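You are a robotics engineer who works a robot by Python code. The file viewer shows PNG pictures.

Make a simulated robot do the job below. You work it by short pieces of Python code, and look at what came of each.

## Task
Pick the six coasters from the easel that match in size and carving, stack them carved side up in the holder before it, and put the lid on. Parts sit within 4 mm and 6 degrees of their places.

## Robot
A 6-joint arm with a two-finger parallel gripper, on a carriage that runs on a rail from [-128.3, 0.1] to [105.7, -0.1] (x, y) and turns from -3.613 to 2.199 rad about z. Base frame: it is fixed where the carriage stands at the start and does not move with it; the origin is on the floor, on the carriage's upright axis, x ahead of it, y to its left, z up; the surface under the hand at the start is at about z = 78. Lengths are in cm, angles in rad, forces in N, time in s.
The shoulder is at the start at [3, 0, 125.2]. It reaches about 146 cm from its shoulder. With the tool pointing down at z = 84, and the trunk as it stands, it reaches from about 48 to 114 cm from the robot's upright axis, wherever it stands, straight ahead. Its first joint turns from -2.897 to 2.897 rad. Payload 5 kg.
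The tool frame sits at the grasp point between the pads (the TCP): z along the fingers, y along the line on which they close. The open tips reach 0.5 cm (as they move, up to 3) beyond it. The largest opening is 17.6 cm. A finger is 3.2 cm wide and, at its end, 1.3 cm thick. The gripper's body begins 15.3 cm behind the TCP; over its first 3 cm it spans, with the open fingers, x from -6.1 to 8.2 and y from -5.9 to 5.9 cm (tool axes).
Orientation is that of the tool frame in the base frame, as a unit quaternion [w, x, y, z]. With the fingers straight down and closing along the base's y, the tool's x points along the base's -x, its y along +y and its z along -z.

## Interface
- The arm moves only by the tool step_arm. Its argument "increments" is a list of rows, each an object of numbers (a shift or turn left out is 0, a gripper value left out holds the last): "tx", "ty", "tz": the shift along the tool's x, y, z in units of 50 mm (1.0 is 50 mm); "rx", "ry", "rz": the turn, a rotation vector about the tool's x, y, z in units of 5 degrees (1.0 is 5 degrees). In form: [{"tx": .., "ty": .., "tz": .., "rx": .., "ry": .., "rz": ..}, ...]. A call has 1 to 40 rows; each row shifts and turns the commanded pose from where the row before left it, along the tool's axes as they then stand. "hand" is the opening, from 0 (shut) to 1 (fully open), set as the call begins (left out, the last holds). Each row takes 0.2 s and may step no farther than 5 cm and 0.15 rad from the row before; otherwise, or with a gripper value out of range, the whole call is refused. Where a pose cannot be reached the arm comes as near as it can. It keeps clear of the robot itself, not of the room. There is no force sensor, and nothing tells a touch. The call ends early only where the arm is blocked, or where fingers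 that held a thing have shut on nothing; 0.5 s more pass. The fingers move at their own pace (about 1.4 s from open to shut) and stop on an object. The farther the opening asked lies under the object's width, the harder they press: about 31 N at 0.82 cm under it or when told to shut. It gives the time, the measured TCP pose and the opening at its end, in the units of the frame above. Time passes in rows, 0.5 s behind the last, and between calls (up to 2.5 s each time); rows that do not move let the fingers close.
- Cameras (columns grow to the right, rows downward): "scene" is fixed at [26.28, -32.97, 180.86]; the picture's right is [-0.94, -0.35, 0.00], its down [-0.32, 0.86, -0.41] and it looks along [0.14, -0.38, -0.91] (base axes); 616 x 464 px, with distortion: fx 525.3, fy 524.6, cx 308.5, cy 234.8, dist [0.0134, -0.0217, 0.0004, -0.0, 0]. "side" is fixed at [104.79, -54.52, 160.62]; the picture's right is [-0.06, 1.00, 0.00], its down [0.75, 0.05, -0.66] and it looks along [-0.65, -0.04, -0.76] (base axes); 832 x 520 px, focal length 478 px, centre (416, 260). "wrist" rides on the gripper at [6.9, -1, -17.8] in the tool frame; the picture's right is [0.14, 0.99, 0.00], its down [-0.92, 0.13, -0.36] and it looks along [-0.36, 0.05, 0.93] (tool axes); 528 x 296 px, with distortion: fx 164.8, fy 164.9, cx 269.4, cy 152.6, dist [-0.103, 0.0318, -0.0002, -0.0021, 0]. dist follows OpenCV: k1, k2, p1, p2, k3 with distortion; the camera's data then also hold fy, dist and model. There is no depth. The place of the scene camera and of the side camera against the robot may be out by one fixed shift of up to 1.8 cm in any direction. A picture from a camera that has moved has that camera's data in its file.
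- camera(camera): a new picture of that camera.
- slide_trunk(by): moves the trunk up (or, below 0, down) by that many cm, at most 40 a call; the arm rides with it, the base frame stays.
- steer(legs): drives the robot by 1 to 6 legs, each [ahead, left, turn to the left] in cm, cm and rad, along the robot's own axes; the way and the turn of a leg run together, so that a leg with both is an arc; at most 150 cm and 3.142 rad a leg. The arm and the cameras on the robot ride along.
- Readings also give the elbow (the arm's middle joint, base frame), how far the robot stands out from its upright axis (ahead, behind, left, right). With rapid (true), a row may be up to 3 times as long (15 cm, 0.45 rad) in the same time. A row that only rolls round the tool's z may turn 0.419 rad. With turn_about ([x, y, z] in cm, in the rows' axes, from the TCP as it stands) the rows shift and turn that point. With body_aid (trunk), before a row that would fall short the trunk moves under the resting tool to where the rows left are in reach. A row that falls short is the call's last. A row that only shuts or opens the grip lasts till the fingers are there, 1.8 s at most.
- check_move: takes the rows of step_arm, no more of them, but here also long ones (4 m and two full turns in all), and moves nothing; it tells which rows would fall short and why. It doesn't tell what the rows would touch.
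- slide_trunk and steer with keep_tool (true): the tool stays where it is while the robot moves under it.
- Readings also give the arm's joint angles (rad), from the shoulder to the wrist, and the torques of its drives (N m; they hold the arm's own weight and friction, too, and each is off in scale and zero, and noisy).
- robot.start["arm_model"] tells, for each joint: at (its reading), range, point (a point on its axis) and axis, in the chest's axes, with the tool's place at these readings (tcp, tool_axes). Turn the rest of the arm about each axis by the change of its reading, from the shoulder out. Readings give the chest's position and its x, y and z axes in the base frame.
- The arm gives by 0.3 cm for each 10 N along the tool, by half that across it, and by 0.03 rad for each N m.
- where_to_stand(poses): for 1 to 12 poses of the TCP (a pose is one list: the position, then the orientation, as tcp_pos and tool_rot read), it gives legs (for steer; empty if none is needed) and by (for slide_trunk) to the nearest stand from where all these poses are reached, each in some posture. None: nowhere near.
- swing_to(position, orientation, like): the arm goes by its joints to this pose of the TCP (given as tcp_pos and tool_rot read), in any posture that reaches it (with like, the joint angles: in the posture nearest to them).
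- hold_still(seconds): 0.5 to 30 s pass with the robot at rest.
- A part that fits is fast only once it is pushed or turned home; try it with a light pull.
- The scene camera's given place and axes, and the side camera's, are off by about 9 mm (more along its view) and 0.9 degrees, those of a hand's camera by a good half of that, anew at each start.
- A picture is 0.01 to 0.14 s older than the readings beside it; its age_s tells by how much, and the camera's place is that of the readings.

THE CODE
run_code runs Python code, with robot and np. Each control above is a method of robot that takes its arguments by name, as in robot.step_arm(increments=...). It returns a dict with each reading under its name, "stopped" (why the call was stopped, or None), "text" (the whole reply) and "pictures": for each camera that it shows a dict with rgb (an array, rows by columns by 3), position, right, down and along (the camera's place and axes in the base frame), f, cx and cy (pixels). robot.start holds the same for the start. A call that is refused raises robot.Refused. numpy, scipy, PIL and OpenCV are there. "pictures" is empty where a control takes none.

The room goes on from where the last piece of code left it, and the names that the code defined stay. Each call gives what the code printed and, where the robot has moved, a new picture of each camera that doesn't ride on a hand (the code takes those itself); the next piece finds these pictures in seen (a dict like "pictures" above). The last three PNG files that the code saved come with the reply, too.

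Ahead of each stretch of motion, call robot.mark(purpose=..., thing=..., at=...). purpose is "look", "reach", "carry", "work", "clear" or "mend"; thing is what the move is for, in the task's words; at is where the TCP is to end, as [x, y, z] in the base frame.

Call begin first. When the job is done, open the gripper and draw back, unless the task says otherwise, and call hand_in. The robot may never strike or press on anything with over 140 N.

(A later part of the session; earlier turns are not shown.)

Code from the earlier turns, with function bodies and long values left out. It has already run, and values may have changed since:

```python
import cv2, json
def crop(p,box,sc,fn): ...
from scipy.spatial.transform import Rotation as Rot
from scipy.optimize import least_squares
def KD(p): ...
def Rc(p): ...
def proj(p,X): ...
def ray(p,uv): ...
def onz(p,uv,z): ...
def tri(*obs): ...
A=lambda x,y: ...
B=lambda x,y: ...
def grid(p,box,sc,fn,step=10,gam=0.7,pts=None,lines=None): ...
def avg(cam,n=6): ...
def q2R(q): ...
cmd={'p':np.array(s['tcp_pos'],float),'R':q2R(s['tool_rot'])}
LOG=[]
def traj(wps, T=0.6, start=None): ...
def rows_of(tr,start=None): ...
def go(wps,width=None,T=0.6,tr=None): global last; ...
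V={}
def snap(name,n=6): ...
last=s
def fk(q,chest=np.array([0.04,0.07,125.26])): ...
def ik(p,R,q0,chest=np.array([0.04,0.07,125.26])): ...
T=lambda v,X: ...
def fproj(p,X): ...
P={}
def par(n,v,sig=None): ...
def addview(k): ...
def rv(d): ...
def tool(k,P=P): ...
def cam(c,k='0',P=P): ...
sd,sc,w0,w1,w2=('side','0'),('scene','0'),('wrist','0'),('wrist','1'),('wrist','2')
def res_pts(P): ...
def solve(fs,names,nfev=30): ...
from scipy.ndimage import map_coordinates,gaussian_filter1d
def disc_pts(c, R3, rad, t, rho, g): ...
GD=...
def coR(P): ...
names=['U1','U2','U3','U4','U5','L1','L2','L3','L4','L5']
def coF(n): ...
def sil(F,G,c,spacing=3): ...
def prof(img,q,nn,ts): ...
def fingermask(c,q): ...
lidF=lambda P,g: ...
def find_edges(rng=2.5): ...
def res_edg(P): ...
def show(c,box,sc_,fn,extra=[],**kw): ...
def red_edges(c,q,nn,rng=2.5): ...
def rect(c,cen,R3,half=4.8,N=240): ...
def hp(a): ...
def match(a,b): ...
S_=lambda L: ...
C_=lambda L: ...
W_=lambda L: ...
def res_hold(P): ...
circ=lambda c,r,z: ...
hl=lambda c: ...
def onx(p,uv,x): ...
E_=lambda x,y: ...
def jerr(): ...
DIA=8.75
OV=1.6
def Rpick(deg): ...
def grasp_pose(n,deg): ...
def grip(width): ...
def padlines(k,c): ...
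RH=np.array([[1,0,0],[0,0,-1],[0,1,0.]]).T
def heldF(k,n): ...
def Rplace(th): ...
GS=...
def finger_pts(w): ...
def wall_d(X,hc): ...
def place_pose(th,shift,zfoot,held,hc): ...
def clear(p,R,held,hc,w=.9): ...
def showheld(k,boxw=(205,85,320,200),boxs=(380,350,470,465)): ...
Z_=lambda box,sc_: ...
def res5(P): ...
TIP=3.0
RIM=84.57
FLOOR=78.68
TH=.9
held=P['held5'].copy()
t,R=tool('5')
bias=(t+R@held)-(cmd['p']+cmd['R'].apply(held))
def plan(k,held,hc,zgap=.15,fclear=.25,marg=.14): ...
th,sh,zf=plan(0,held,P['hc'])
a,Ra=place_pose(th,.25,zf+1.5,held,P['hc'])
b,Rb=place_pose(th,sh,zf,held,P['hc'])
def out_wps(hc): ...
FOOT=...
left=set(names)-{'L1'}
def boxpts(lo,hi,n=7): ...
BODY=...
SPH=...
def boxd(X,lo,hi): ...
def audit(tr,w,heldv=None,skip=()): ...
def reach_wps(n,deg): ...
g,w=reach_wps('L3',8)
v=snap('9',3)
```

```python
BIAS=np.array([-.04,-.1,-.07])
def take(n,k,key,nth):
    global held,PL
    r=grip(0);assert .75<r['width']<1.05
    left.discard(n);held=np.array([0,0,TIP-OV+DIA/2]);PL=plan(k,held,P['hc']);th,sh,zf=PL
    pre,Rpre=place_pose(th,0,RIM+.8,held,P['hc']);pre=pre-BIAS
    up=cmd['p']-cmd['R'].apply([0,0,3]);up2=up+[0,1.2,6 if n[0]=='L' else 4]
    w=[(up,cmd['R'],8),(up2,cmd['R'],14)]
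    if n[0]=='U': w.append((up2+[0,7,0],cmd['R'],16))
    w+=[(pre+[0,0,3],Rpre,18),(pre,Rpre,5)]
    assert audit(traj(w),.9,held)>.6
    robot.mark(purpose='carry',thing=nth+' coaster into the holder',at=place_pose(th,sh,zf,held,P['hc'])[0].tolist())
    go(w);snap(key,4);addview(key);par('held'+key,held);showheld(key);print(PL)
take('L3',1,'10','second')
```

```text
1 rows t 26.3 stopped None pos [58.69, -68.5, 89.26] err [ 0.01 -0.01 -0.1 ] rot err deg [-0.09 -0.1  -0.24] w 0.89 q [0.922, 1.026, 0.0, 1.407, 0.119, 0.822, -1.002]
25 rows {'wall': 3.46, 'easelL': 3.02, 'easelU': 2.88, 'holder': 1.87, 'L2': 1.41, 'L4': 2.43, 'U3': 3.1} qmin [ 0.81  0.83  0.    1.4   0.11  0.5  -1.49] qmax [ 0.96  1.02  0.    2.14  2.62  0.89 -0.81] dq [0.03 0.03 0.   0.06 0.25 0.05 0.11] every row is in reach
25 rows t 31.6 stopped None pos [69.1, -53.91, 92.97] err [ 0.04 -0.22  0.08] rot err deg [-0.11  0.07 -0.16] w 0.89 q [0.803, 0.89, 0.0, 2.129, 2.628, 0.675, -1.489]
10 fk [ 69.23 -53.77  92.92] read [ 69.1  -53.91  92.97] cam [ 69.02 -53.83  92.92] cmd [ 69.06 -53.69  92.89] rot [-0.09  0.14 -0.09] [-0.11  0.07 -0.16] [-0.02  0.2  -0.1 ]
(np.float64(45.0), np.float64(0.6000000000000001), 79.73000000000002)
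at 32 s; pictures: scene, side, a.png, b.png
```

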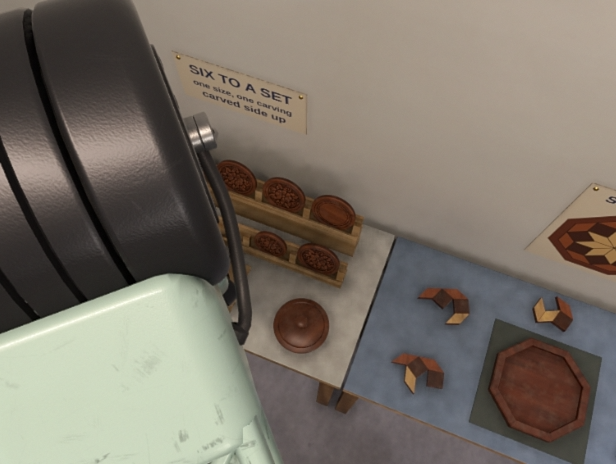

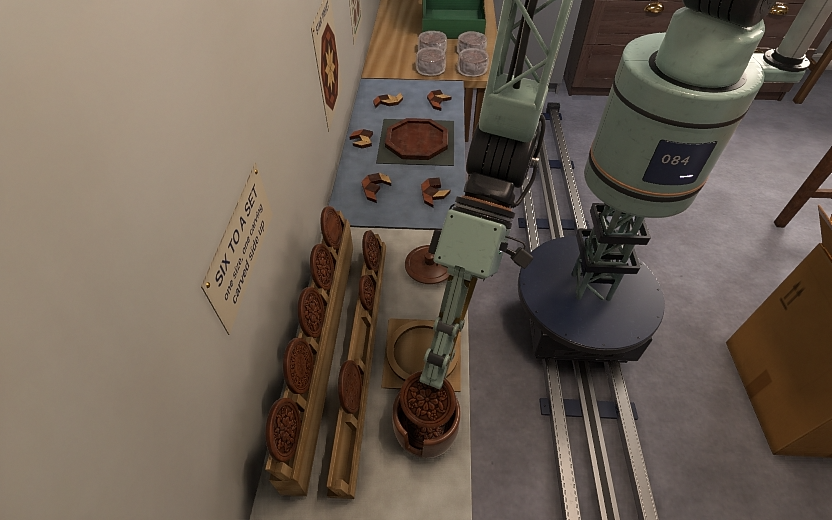

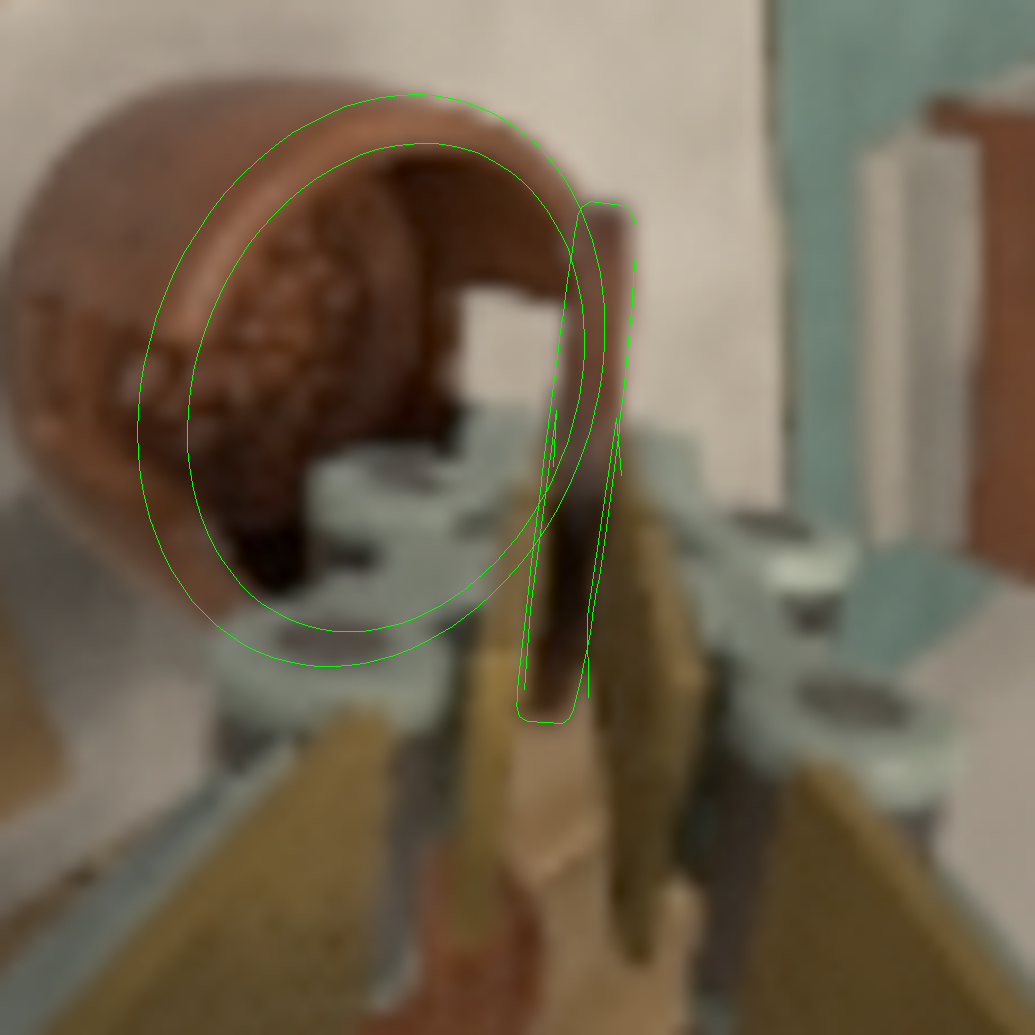

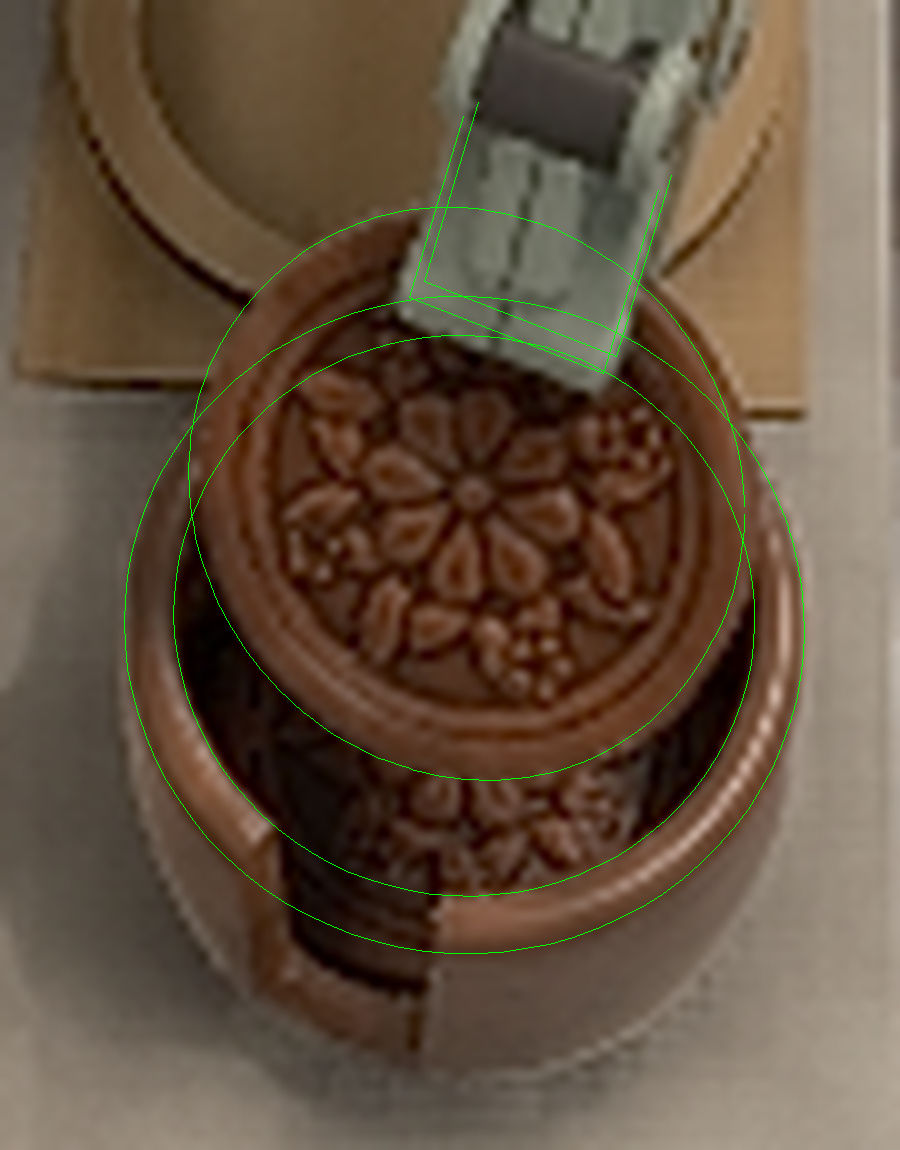

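```python
def insert(key,boss,k,nth):
    global held
    t,R=tool(key);cs=cam('side',key);d=ray(cs,Z_((380,350),10)([boss]))[0]
    o_=R.T@(cs['position']-t);d_=R.T@d;X=o_+d_*(.38-o_[1])/d_[1];held=np.array([X[0],0,X[2]])
    bias=(t+R@held)-(cmd['p']+cmd['R'].apply(held));print('held',held,'bias',bias);assert abs(held[0])<.5 and abs(held[2]-5.77)<.5
    bias=.6*bias+.4*BIAS;th,sh,zf=PL
    a,Ra=place_pose(th,.4*sh,min(zf+1.3,RIM-.2),held,P['hc']);b,Rb=place_pose(th,sh,zf,held,P['hc']);print(clear(b,Rb,held,P['hc'],1.7))
    go([(a-bias,Ra,5),(b-bias,Rb,2.5)]);snap(key+'b',3);addview(key+'b');print(last['joint torques'],LOG[-2][1]['joint torques'])
    assert np.linalg.norm(V[key+'b']['mp']-b)<.3
def out_wps():
    p,R=cmd['p'].copy(),cmd['R']
    return [(p+R.apply([0,0,-3]),R,3.5),(p+R.apply([0,0,-6.5])+[0,0,2],R,12)]
def showstack(key,k):
    v=V[key];grid(v['side'],(380,360,470,465),10,'c.png',0,lines=hl(sd)[:2]+[fproj(cam(*sd),circ(P['hc'],DIA/2,FLOOR+TH*k))])
insert('10',(471,492),1,'second')
w=out_wps();robot.mark(purpose='clear',thing='second coaster in the holder',at=w[-1][0].tolist())
grip(1.7);go(w,T=.4);v=snap('11',3);addview('11');showstack('11',2)
grid(v['wrist'],(190,70,320,200),7,'b.png',0,lines=[fproj(cam('wrist','11'),circ(P['hc'],DIA/2,FLOOR+TH*2))])
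```

```text
held [0.17 0.   5.56] bias [ 0.04 -0.16  0.03]
(np.float64(0.1433352519980815), np.float64(0.26824472738830646))
11 rows t 34.1 stopped None pos [69.74, -54.25, 86.97] err [ 0.08 -0.17 -0.07] rot err deg [-0.11  0.07 -0.16] w 0.89 q [0.801, 0.988, 0.0, 2.089, 2.663, 0.726, -1.531]
10b fk [ 69.82 -54.2   87.01] read [ 69.74 -54.25  86.97] cam [ 69.6  -54.17  86.9 ] cmd [ 69.66 -54.08  87.04] rot [-0.05  0.12 -0.13] [-0.11  0.07 -0.16] [-0.05  0.12 -0.05]
[-0.24, -49.25, -2.27, -6.7, -0.25, 3.82, 0.31] [-1.14, -46.73, -2.08, -7.21, -0.34, 3.44, 0.32]
1 rows t 34.9 stopped None pos [69.72, -54.25, 86.98] err [ 0.06 -0.17 -0.06] rot err deg [ 0.02  0.16 -0.19] w 1.68 q [0.801, 0.988, 0.0, 2.089, 2.663, 0.726, -1.531]
9 rows t 37.2 stopped None pos [65.45, -52.66, 93.45] err [ 0.11 -0.15 -0.18] rot err deg [ 0.02  0.16 -0.19] w 1.68 q [0.833, 0.867, 0.0, 2.206, 2.627, 0.723, -1.527]
11 fk [ 65.55 -52.58  93.64] read [ 65.45 -52.66  93.45] cam [ 65.29 -52.76  93.42] cmd [ 65.34 -52.51  93.63] rot [-0.11  0.17 -0.08] [ 0.02  0.16 -0.19] [-0.08  0.24 -0.01]
at 37 s; pictures: scene, side, c.png, b.png
```

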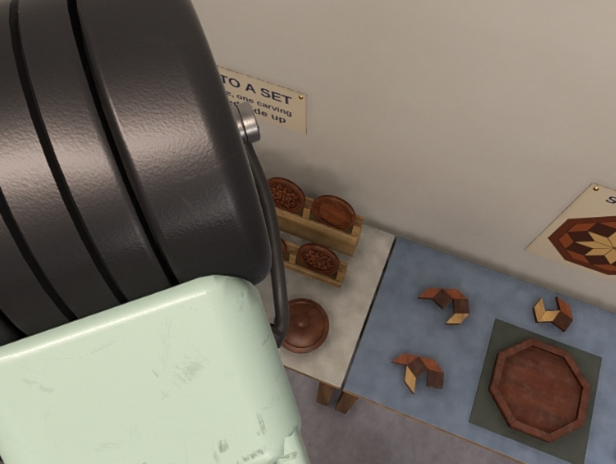

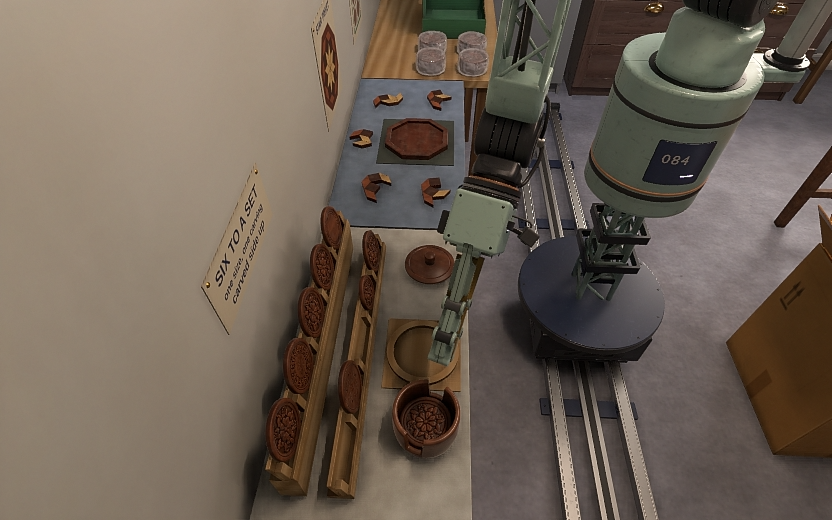

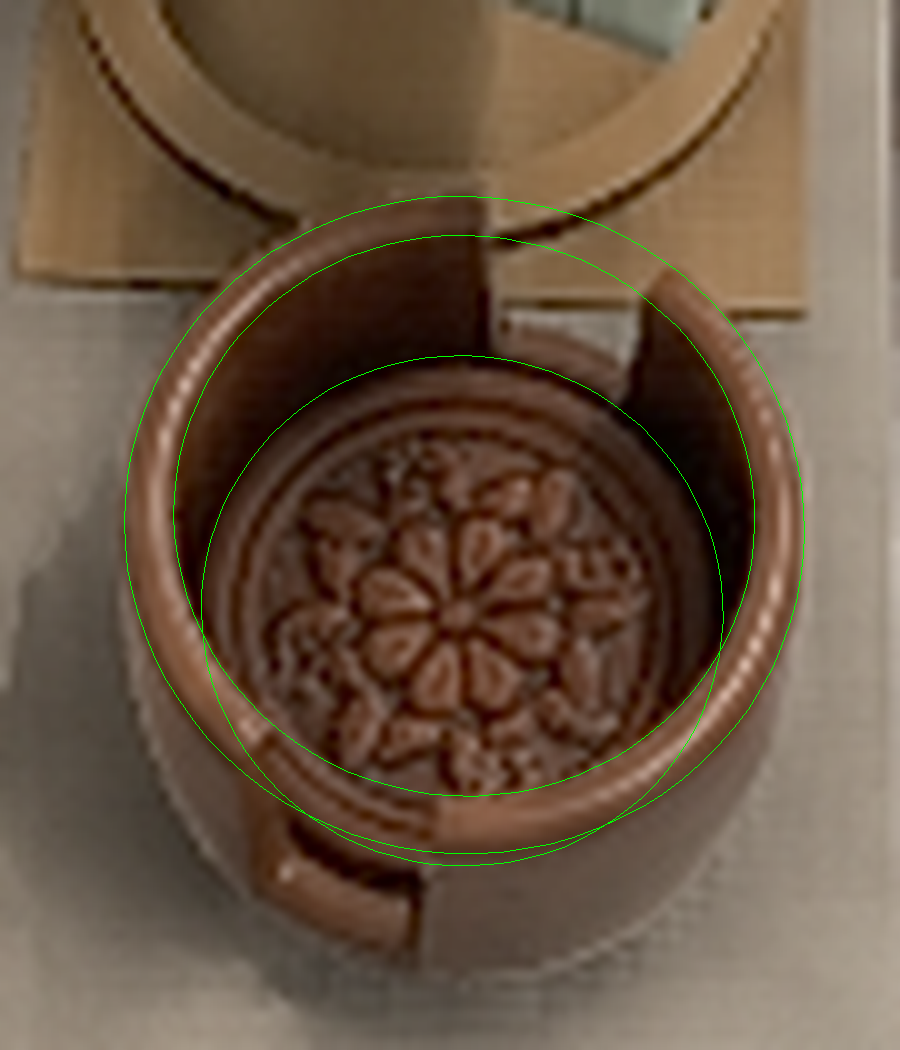

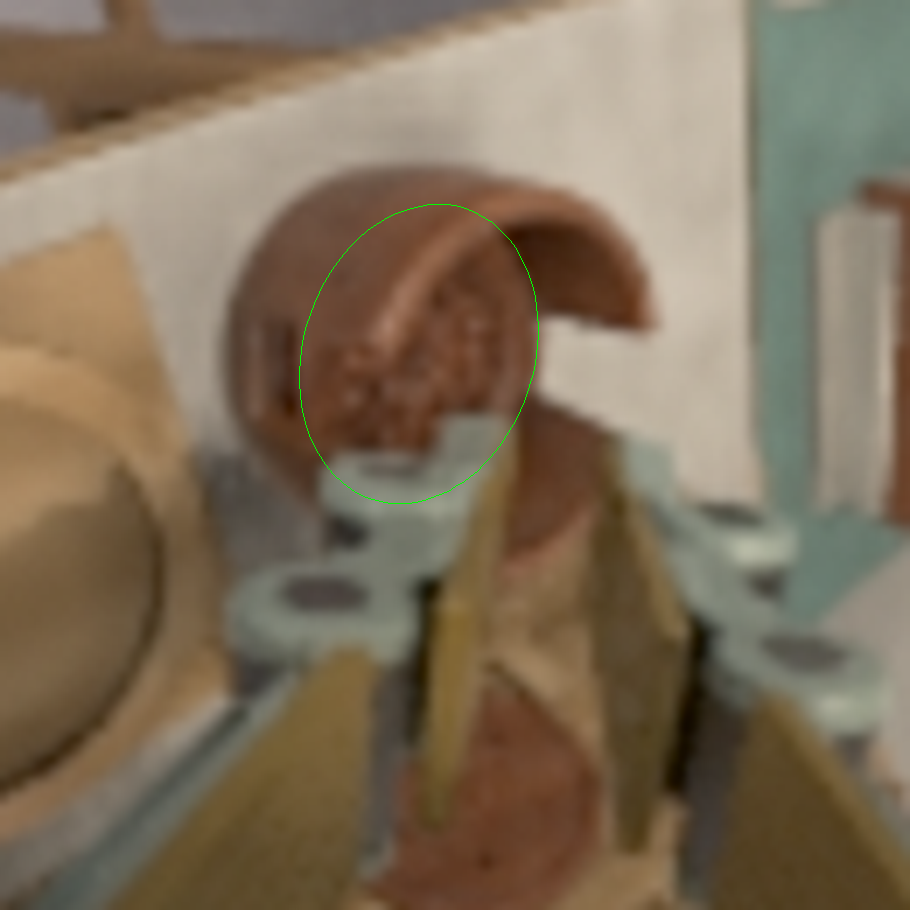

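```python
HC0=P['hc'].copy()
def holder_shift(key):
    cs=cam(*sd);a=np.radians(np.r_[np.arange(-8,105,2.),np.arange(215,328,2.)]);rr=np.arange(4.85,5.75,.08)
    A_,R_=np.meshgrid(a,rr);A_=A_.ravel();R_=R_.ravel()
    def samp(img,d):
        X=np.c_[HC0[0]+d[0]+R_*np.cos(A_+d[2]/5),HC0[1]+d[1]+R_*np.sin(A_+d[2]/5),np.full(A_.size,84.4)];uv=fproj(cs,X)
        return map_coordinates(img,[uv[:,1],uv[:,0]],order=3,prefilter=False)
    def pre(im):
        g=np.log(im.mean(2)+15).astype(np.float32);return (g-cv2.GaussianBlur(g,(0,0),2)).astype(float)
    ref=samp(pre(V['8']['side']['rgb']),np.zeros(3));im=pre(V[key]['side']['rgb'])
    o=least_squares(lambda d:samp(im,d-1)-ref,np.ones(3),diff_step=1e-3,loss='soft_l1',f_scale=.03);return o.x-1
for k in('0','5','6','7','9','10','10b','11'): print(k,holder_shift(k))
P['hc']=HC0+holder_shift('11')[:2]
g,w=reach_wps('L5',8)
assert audit(traj(w),4.2)>.4
robot.mark(purpose='reach',thing='third matching coaster on the easel',at=g.tolist())
go(w,width=4.2);v=snap('12',3);addview('12');grid(v['wrist'],(200,40,420,210),5,'a.png',0,lines=padlines('12','wrist')+[sil(coF('L5'),GD,('wrist','12'),1)[1],sil(lidF,GD,('wrist','12'),1)[1]])
```

```text
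0 [ 0.    0.01 -0.01]
5 [ 0.01  0.   -0.  ]
6 [ 0.01  0.01 -0.01]
7 [ 0.01  0.01 -0.01]
9 [-0.    0.01 -0.01]
10 [ 0.01  0.   -0.01]
10b [ 0.01 -0.02 -0.  ]
11 [-0.   -0.02 -0.  ]
23 rows {'wall': 3.06, 'easelL': 2.68, 'easelU': 1.29, 'L5': 0.76, 'U5': 1.44} qmin [ 0.85  0.84  0.    1.7   0.09  0.53 -1.53] qmax [ 1.13  0.92  0.    2.21  2.59  0.72 -1.07] dq [0.04 0.01 0.   0.05 0.23 0.05 0.08] every row is in reach
23 rows t 42.1 stopped None pos [38.39, -68.53, 89.23] err [ 0.12 -0.09 -0.18] rot err deg [ 0.26  0.01 -0.11] w 4.17 q [1.122, 0.918, 0.0, 1.71, 0.105, 0.648, -1.206]
12 fk [ 38.35 -68.38  89.43] read [ 38.39 -68.53  89.23] cam [ 38.4  -68.62  89.36] cmd [ 38.27 -68.44  89.41] rot [ 0.38  0.03 -0.22] [ 0.26  0.01 -0.11] [ 0.23  0.12 -0.15]
at 42 s; pictures: scene, side, a.png
```

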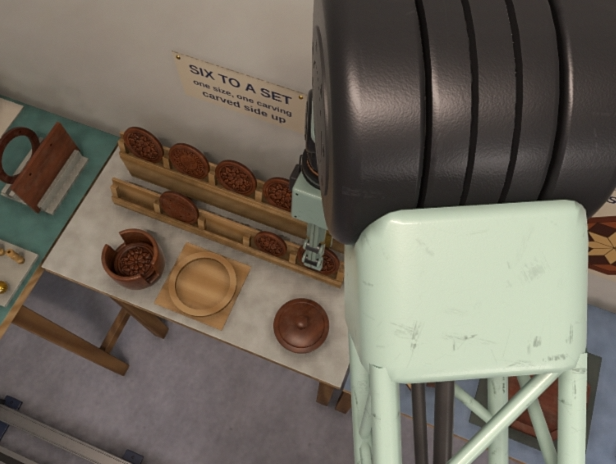

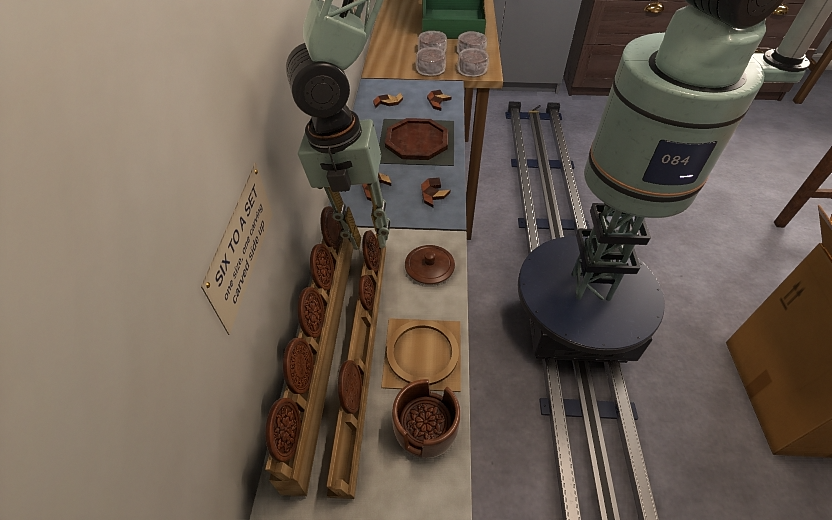

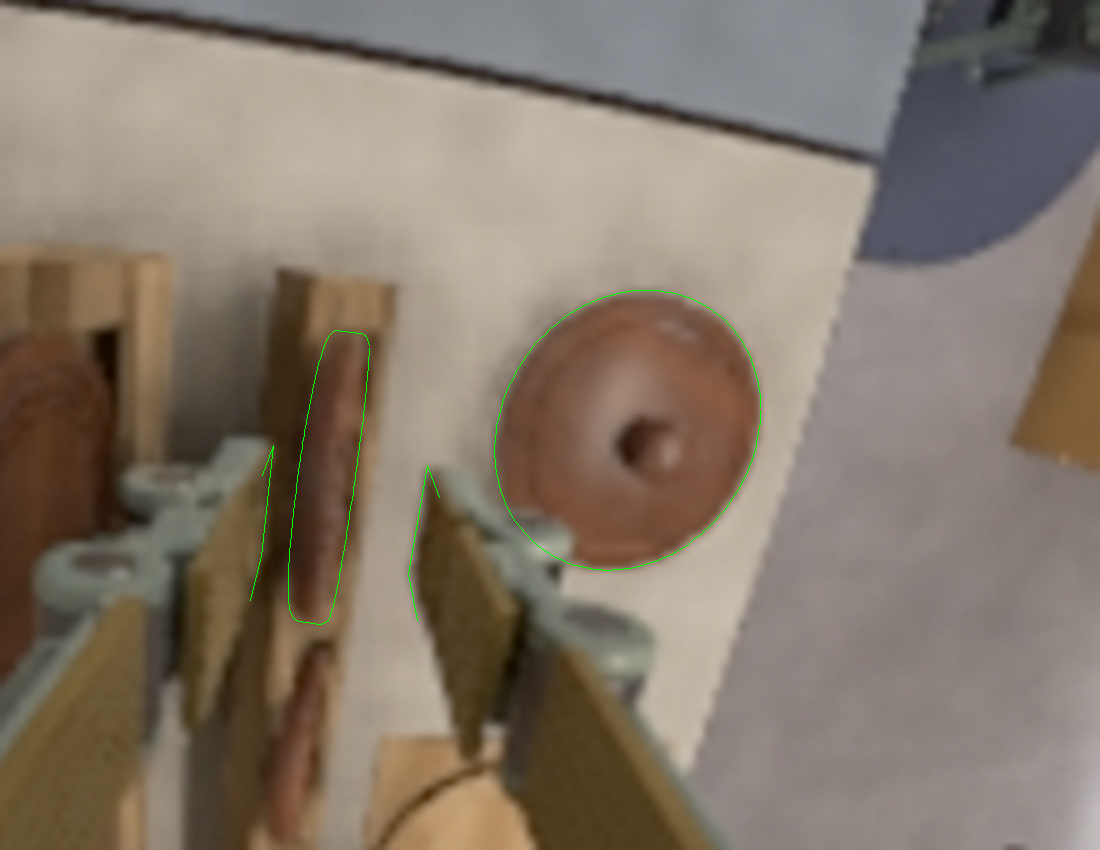

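```python
plan.__defaults__=(.15,.25,.21)
take('L5',2,'13','third')
```

```text
1 rows t 43.0 stopped None pos [38.39, -68.53, 89.21] err [ 0.12 -0.09 -0.2 ] rot err deg [ 0.02  0.02 -0.23] w 0.85 q [1.122, 0.918, 0.0, 1.712, 0.105, 0.641, -1.206]
25 rows {'wall': 3.51, 'easelL': 3.08, 'easelU': 2.93, 'holder': 1.71, 'U5': 3.11, 'L4': 2.43} qmin [ 0.82  0.81  0.    1.71  0.09  0.58 -1.54] qmax [ 1.12  0.93  0.    2.17  2.65  0.83 -1.09] dq [0.05 0.03 0.   0.04 0.23 0.05 0.08] every row is in reach
25 rows t 48.3 stopped None pos [68.81, -53.79, 92.09] err [ 0.07 -0.19 -0.18] rot err deg [-0.13  0.09 -0.1 ] w 0.85 q [0.822, 0.932, 0.0, 2.164, 2.651, 0.831, -1.541]
13 fk [ 68.83 -53.71  92.15] read [ 68.81 -53.79  92.09] cam [ 68.68 -53.81  92.03] cmd [ 68.74 -53.6   92.27] rot [ 0.1   0.05 -0.11] [-0.13  0.09 -0.1 ] [-0.    0.13  0.02]
(np.float64(40.0), np.float64(0.35000000000000003), 80.63000000000001)
at 48 s; pictures: scene, side, a.png, b.png
```

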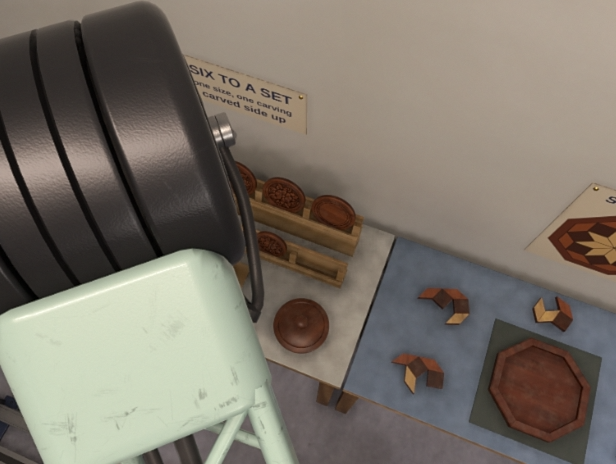

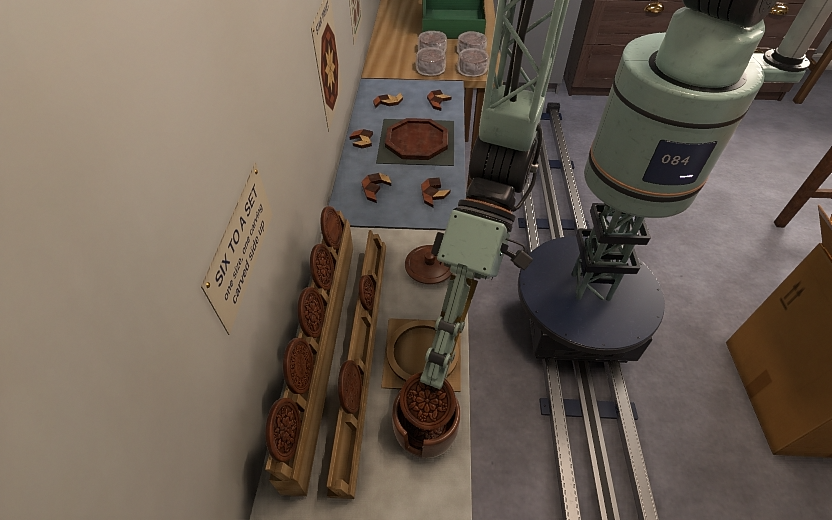

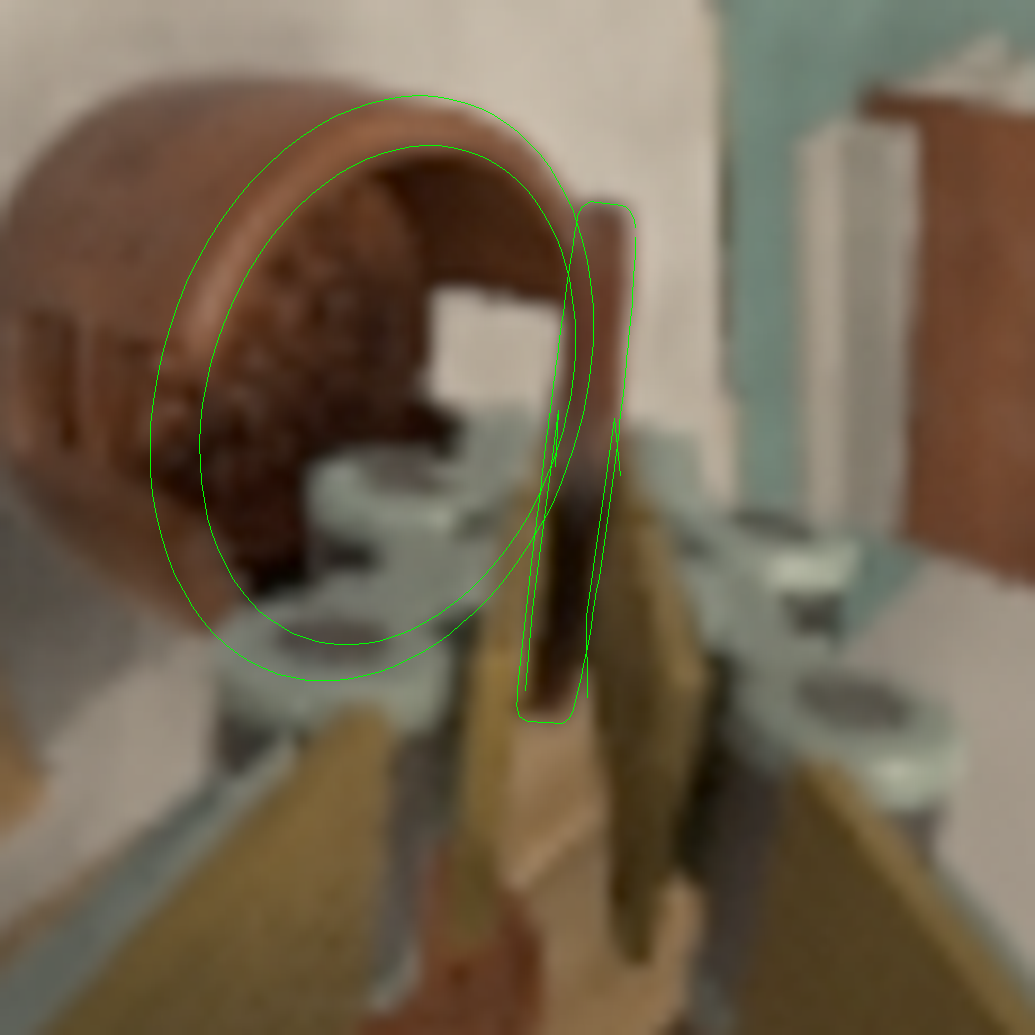

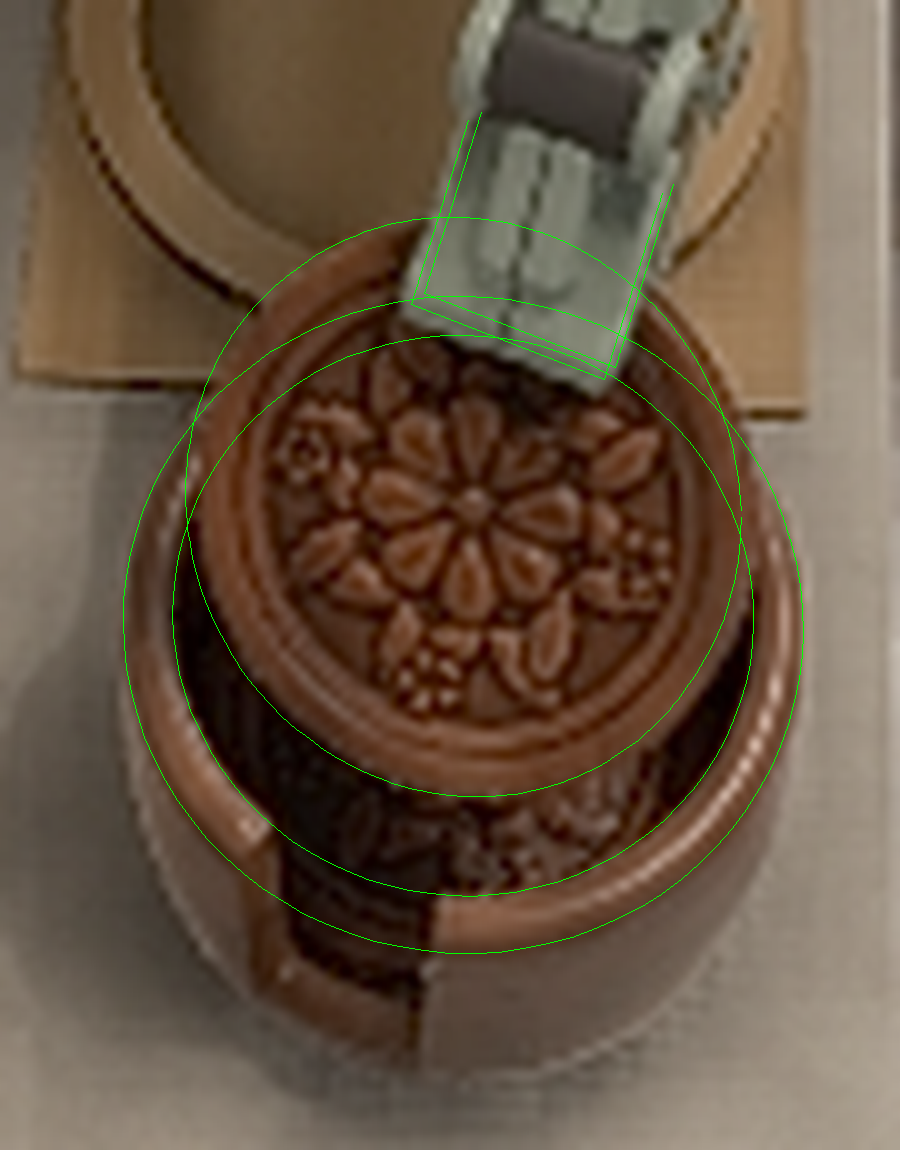

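```python
BIAS=np.array([0.,-.17,-.07])
insert('13',(472,505),2,'third')
w=out_wps();robot.mark(purpose='clear',thing='third coaster in the holder',at=w[-1][0].tolist())
grip(1.7);go(w,T=.4);v=snap('14',3);addview('14');print(holder_shift('13b'),holder_shift('14'));P['hc']=HC0+holder_shift('14')[:2];showstack('14',3)
grid(v['wrist'],(190,70,320,200),7,'b.png',0,lines=[fproj(cam('wrist','14'),circ(P['hc'],DIA/2,FLOOR+TH*3))])
for n in('U4','U3','U1'):
    g,w=reach_wps(n,0);print(n,g);audit(traj(w),6.6)
    w=[(w[0][0]+[0,5,1],Rot.from_rotvec([0,0,-.2])*Rpick(-2),18)]+w;audit(traj(w),6.6)
```

```text
held [0.23 0.   5.59] bias [ 0.03 -0.18 -0.18]
(np.float64(0.21449473878342218), np.float64(0.1894448388340955))
10 rows t 50.4 stopped None pos [69.11, -54.23, 87.45] err [ 0.04 -0.32 -0.03] rot err deg [0.16 0.04 0.04] w 0.85 q [0.822, 1.012, 0.0, 2.129, 2.669, 0.871, -1.571]
13b fk [ 69.19 -54.08  87.4 ] read [ 69.11 -54.23  87.45] cam [ 69.06 -54.19  87.5 ] cmd [ 69.07 -53.91  87.48] rot [ 0.    0.08 -0.01] [0.16 0.04 0.04] [-0.01  0.09  0.02]
[-0.05, -48.82, -2.23, -4.41, -0.21, 4.11, 0.4] [-0.89, -48.0, -2.0, -5.79, -0.34, 4.1, 0.4]
1 rows t 50.9 stopped None pos [69.09, -54.23, 87.45] err [ 0.02 -0.32 -0.03] rot err deg [ 0.04  0.03 -0.12] w 1.69 q [0.822, 1.012, 0.0, 2.129, 2.669, 0.871, -1.571]
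9 rows t 53.1 stopped None pos [64.43, -52.3, 93.63] err [ 0.04 -0.09 -0.03] rot err deg [ 0.04  0.03 -0.12] w 1.69 q [0.86, 0.899, 0.0, 2.257, 2.637, 0.883, -1.58]
14 fk [ 64.46 -52.21  93.6 ] read [ 64.43 -52.3   93.63] cam [ 64.37 -52.24  93.55] cmd [ 64.39 -52.21  93.66] rot [ 0.04  0.13 -0.02] [ 0.04  0.03 -0.12] [0.04 0.21 0.01]
[ 0.   -0.02  0.01] [-0.   -0.02  0.01]
U4 [ 48.46 -74.57  96.15]
23 rows {'wall': 1.95, 'easelU': 3.22, 'U4': 0.77} qmin [ 0.87  0.81  0.    1.54  0.    0.52 -1.6 ] qmax [ 1.05  0.89  0.    2.25  2.61  0.87 -0.92] dq [0.04 0.02 0.   0.06 0.25 0.08 0.12] every row is in reach
24 rows {'wall': 1.95, 'easelU': 3.22, 'U4': 0.77} qmin [ 0.87  0.77  0.    1.54 -0.01  0.46 -1.6 ] qmax [ 1.02  0.89  0.    2.25  2.61  0.87 -0.73] dq [0.03 0.03 0.   0.05 0.27 0.09 0.15] every row is in reach
U3 [ 58.66 -74.61  96.1 ]
23 rows {'wall': 1.91, 'easelU': 3.18, 'U3': 0.73} qmin [ 0.87  0.83  0.    1.36  0.    0.51 -1.59] qmax [ 0.99  0.96  0.    2.25  2.61  0.87 -0.81] dq [0.03 0.02 0.   0.07 0.26 0.09 0.14] every row is in reach
24 rows {'wall': 1.91, 'easelU': 3.18, 'U3': 0.73} qmin [ 0.87  0.8   0.    1.36 -0.01  0.45 -1.59] qmax [ 0.96  0.96  0.    2.25  2.61  0.87 -0.61] dq [0.02 0.03 0.   0.06 0.28 0.1  0.17] every row is in reach
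U1 [ 79.07 -74.65  96.03]
23 rows {'wall': 1.87, 'easelU': 3.12, 'U1': 0.7} qmin [ 0.78  0.86  0.    0.8   0.    0.48 -1.59] qmax [ 0.91  1.19  0.    2.25  2.61  1.18 -0.59] dq [0.02 0.04 0.   0.11 0.29 0.1  0.18] every row is in reach
24 rows {'wall': 1.87, 'easelU': 3.12, 'U1': 0.7} qmin [ 0.75  0.84  0.    0.8  -0.01  0.43 -1.58] qmax [ 0.89  1.19  0.    2.25  2.62  1.18 -0.4 ] dq [0.02 0.04 0.   0.1  0.32 0.11 0.22] every row is in reach
at 53 s; pictures: scene, side, c.png, b.png
```

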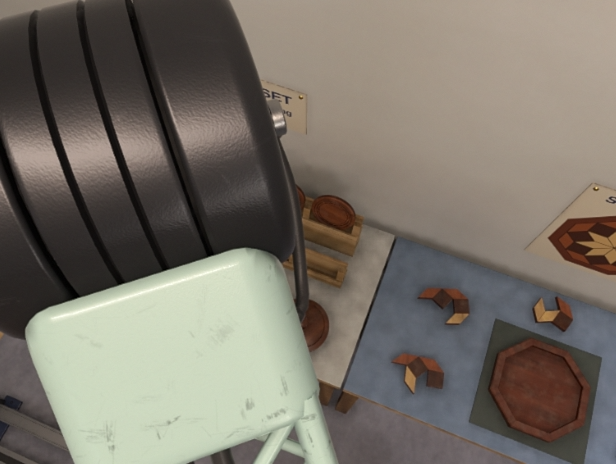

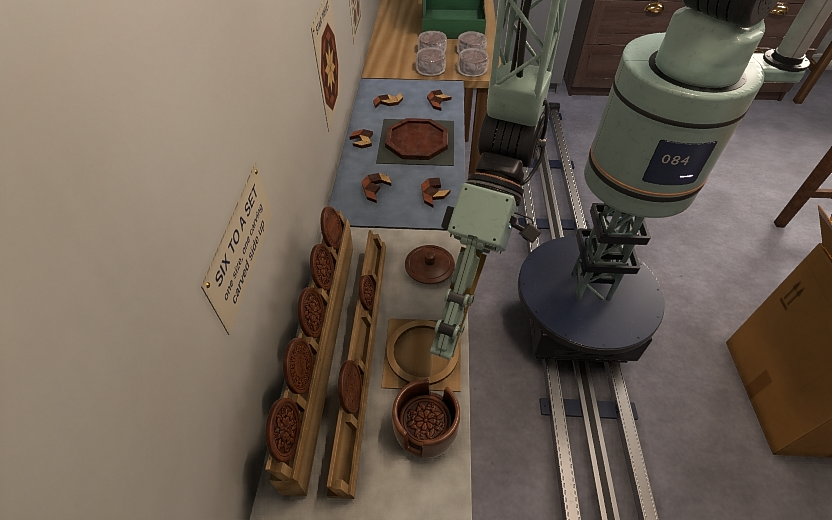

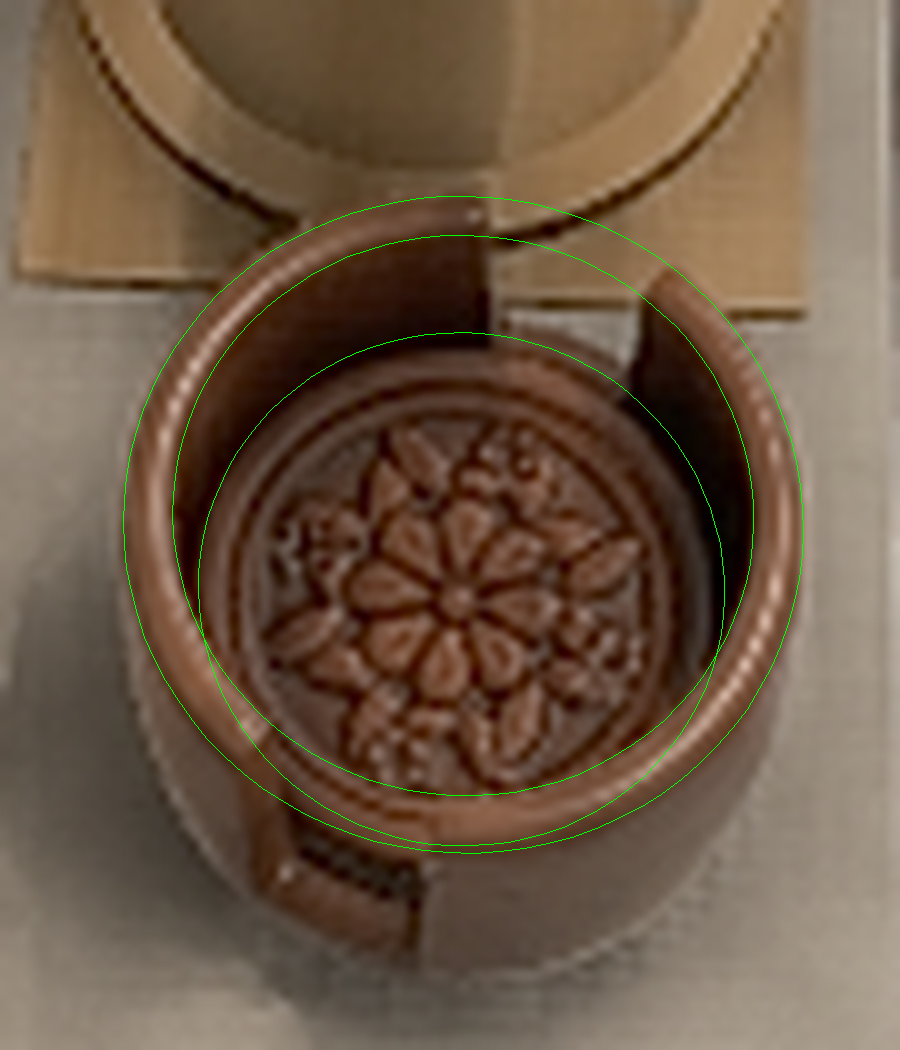

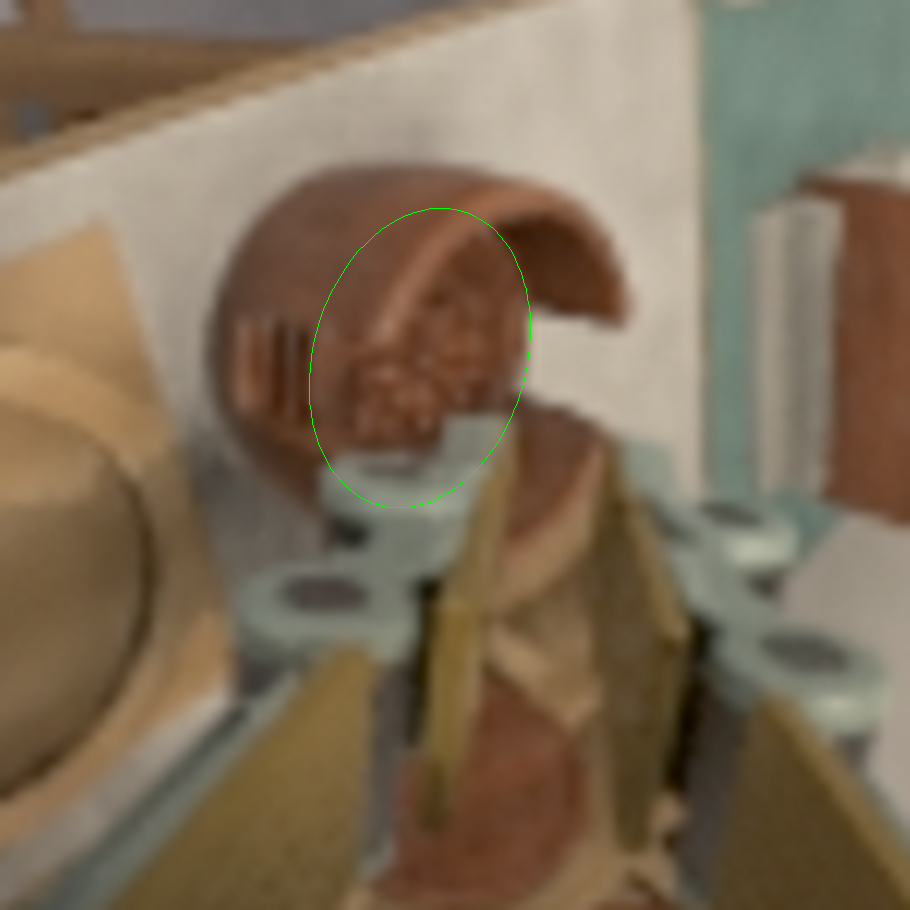

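```python
t,R=tool('4');wc=t+R@[0,0,-33.3];cs=cam(*sd);d=ray(cs,(177.5,292))[0];print('wrist housing reach',np.linalg.norm(np.cross(wc-cs['position'],d)))
assert np.linalg.norm(np.cross(wc-cs['position'],d))<7.2
FOOT.update({'U1':(79.05,-74.56,85.85),'U3':(58.62,-74.53,85.92),'U4':(48.4,-74.5,85.97)})
g,w=reach_wps('U3',0)
assert audit(traj(w),6.8)>.4
robot.mark(purpose='reach',thing='fourth matching coaster on the easel',at=g.tolist())
go(w,width=6.8);v=snap('15',3);addview('15');print(last['joint torques']);grid(v['wrist'],(130,60,370,230),5,'a.png',0,lines=padlines('15','wrist')+[sil(coF('U3'),GD,('wrist','15'),1)[1]])
```

```text
wrist housing reach 5.034791078744455
23 rows {'wall': 1.94, 'easelU': 3.22, 'U3': 0.7} qmin [ 0.87  0.83  0.    1.36  0.    0.51 -1.59] qmax [ 0.99  0.96  0.    2.25  2.61  0.87 -0.81] dq [0.03 0.02 0.   0.07 0.26 0.09 0.14] every row is in reach
23 rows t 58.0 stopped None pos [58.63, -74.43, 96.02] err [ 0.01  0.05 -0.13] rot err deg [ 0.11 -0.11 -0.23] w 6.8 q [0.929, 0.963, 0.0, 1.37, 0.0, 0.81, -0.925]
15 fk [ 58.7  -74.4   96.12] read [ 58.63 -74.43  96.02] cam [ 58.75 -74.52  95.95] cmd [ 58.62 -74.48  96.15] rot [ 0.07  0.05 -0.22] [ 0.11 -0.11 -0.23] [ 0.1   0.02 -0.26]
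[-0.49, -55.45, -2.28, -16.81, -0.22, -0.14, 0.23]
at 58 s; pictures: scene, side, a.png
```

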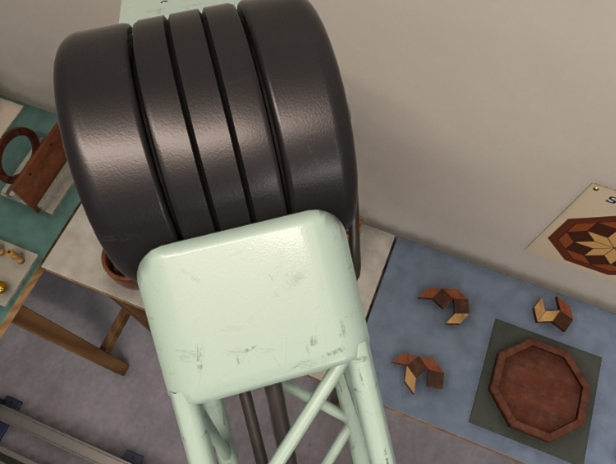

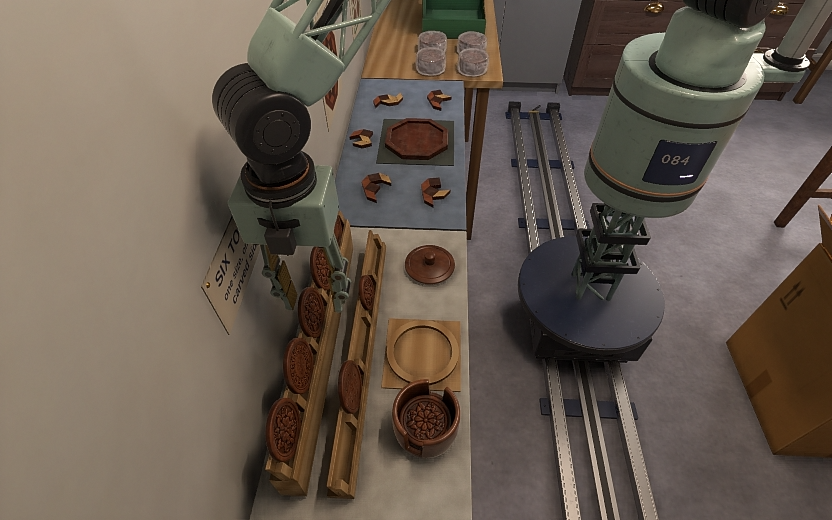

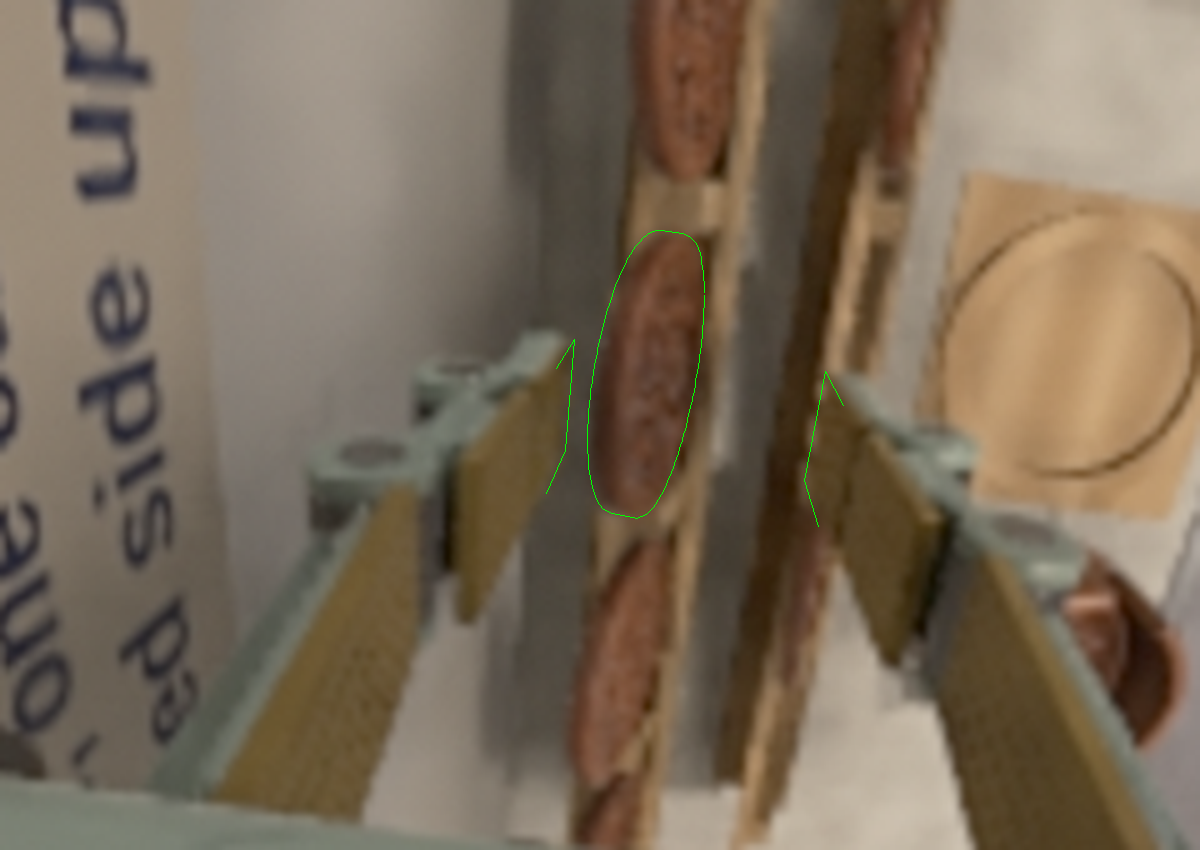

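```python
def take(n,k,key,nth):
    global held,PL
    left.discard(n);held=np.array([.12,0,5.65]);PL=plan(k,held,P['hc']);th,sh,zf=PL
    pre,Rpre=place_pose(th,0,RIM+.8,held,P['hc']);pre=pre-BIAS
    up=cmd['p']-cmd['R'].apply([0,0,3]);up2=up+[0,3,3.5]
    w=[(up,cmd['R'],8),(up2,cmd['R'],14),(pre+[0,0,3],Rpre,18),(pre,Rpre,5)]
    assert audit(traj(w),.9,held)>.6
    r=grip(0);assert .75<r['width']<1.05
    robot.mark(purpose='carry',thing=nth+' coaster into the holder',at=place_pose(th,sh,zf,held,P['hc'])[0].tolist())
    go(w);snap(key,4);addview(key);par('held'+key,held);showheld(key);print(PL)
take('U3',3,'16','fourth')
```

```text
25 rows {'wall': 2.22, 'easelU': 3.43, 'holder': 1.54, 'U2': 1.7, 'U4': 1.37} qmin [ 0.84  0.84  0.    1.37  0.    0.55 -1.6 ] qmax [ 0.99  0.99  0.    2.2   2.66  1.02 -0.84] dq [0.03 0.03 0.   0.06 0.24 0.09 0.13] every row is in reach
1 rows t 59.3 stopped None pos [58.63, -74.47, 95.97] err [ 0.01  0.01 -0.18] rot err deg [ 0.   -0.11 -0.11] w 0.89 q [0.929, 0.963, 0.0, 1.372, 0.0, 0.806, -0.925]
25 rows t 64.6 stopped None pos [68.63, -53.66, 91.37] err [ 0.22 -0.11 -0.01] rot err deg [-0.05  0.34 -0.26] w 0.89 q [0.836, 0.988, 0.0, 2.194, 2.672, 1.011, -1.595]
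16 fk [ 68.66 -53.51  91.38] read [ 68.63 -53.66  91.37] cam [ 68.44 -53.57  91.31] cmd [ 68.41 -53.55  91.38] rot [-0.04  0.16 -0.23] [-0.05  0.34 -0.26] [-0.04  0.28 -0.21]
(np.float64(34.0), np.float64(0.30000000000000004), 81.53000000000002)
at 65 s; pictures: scene, side, a.png, b.png
```

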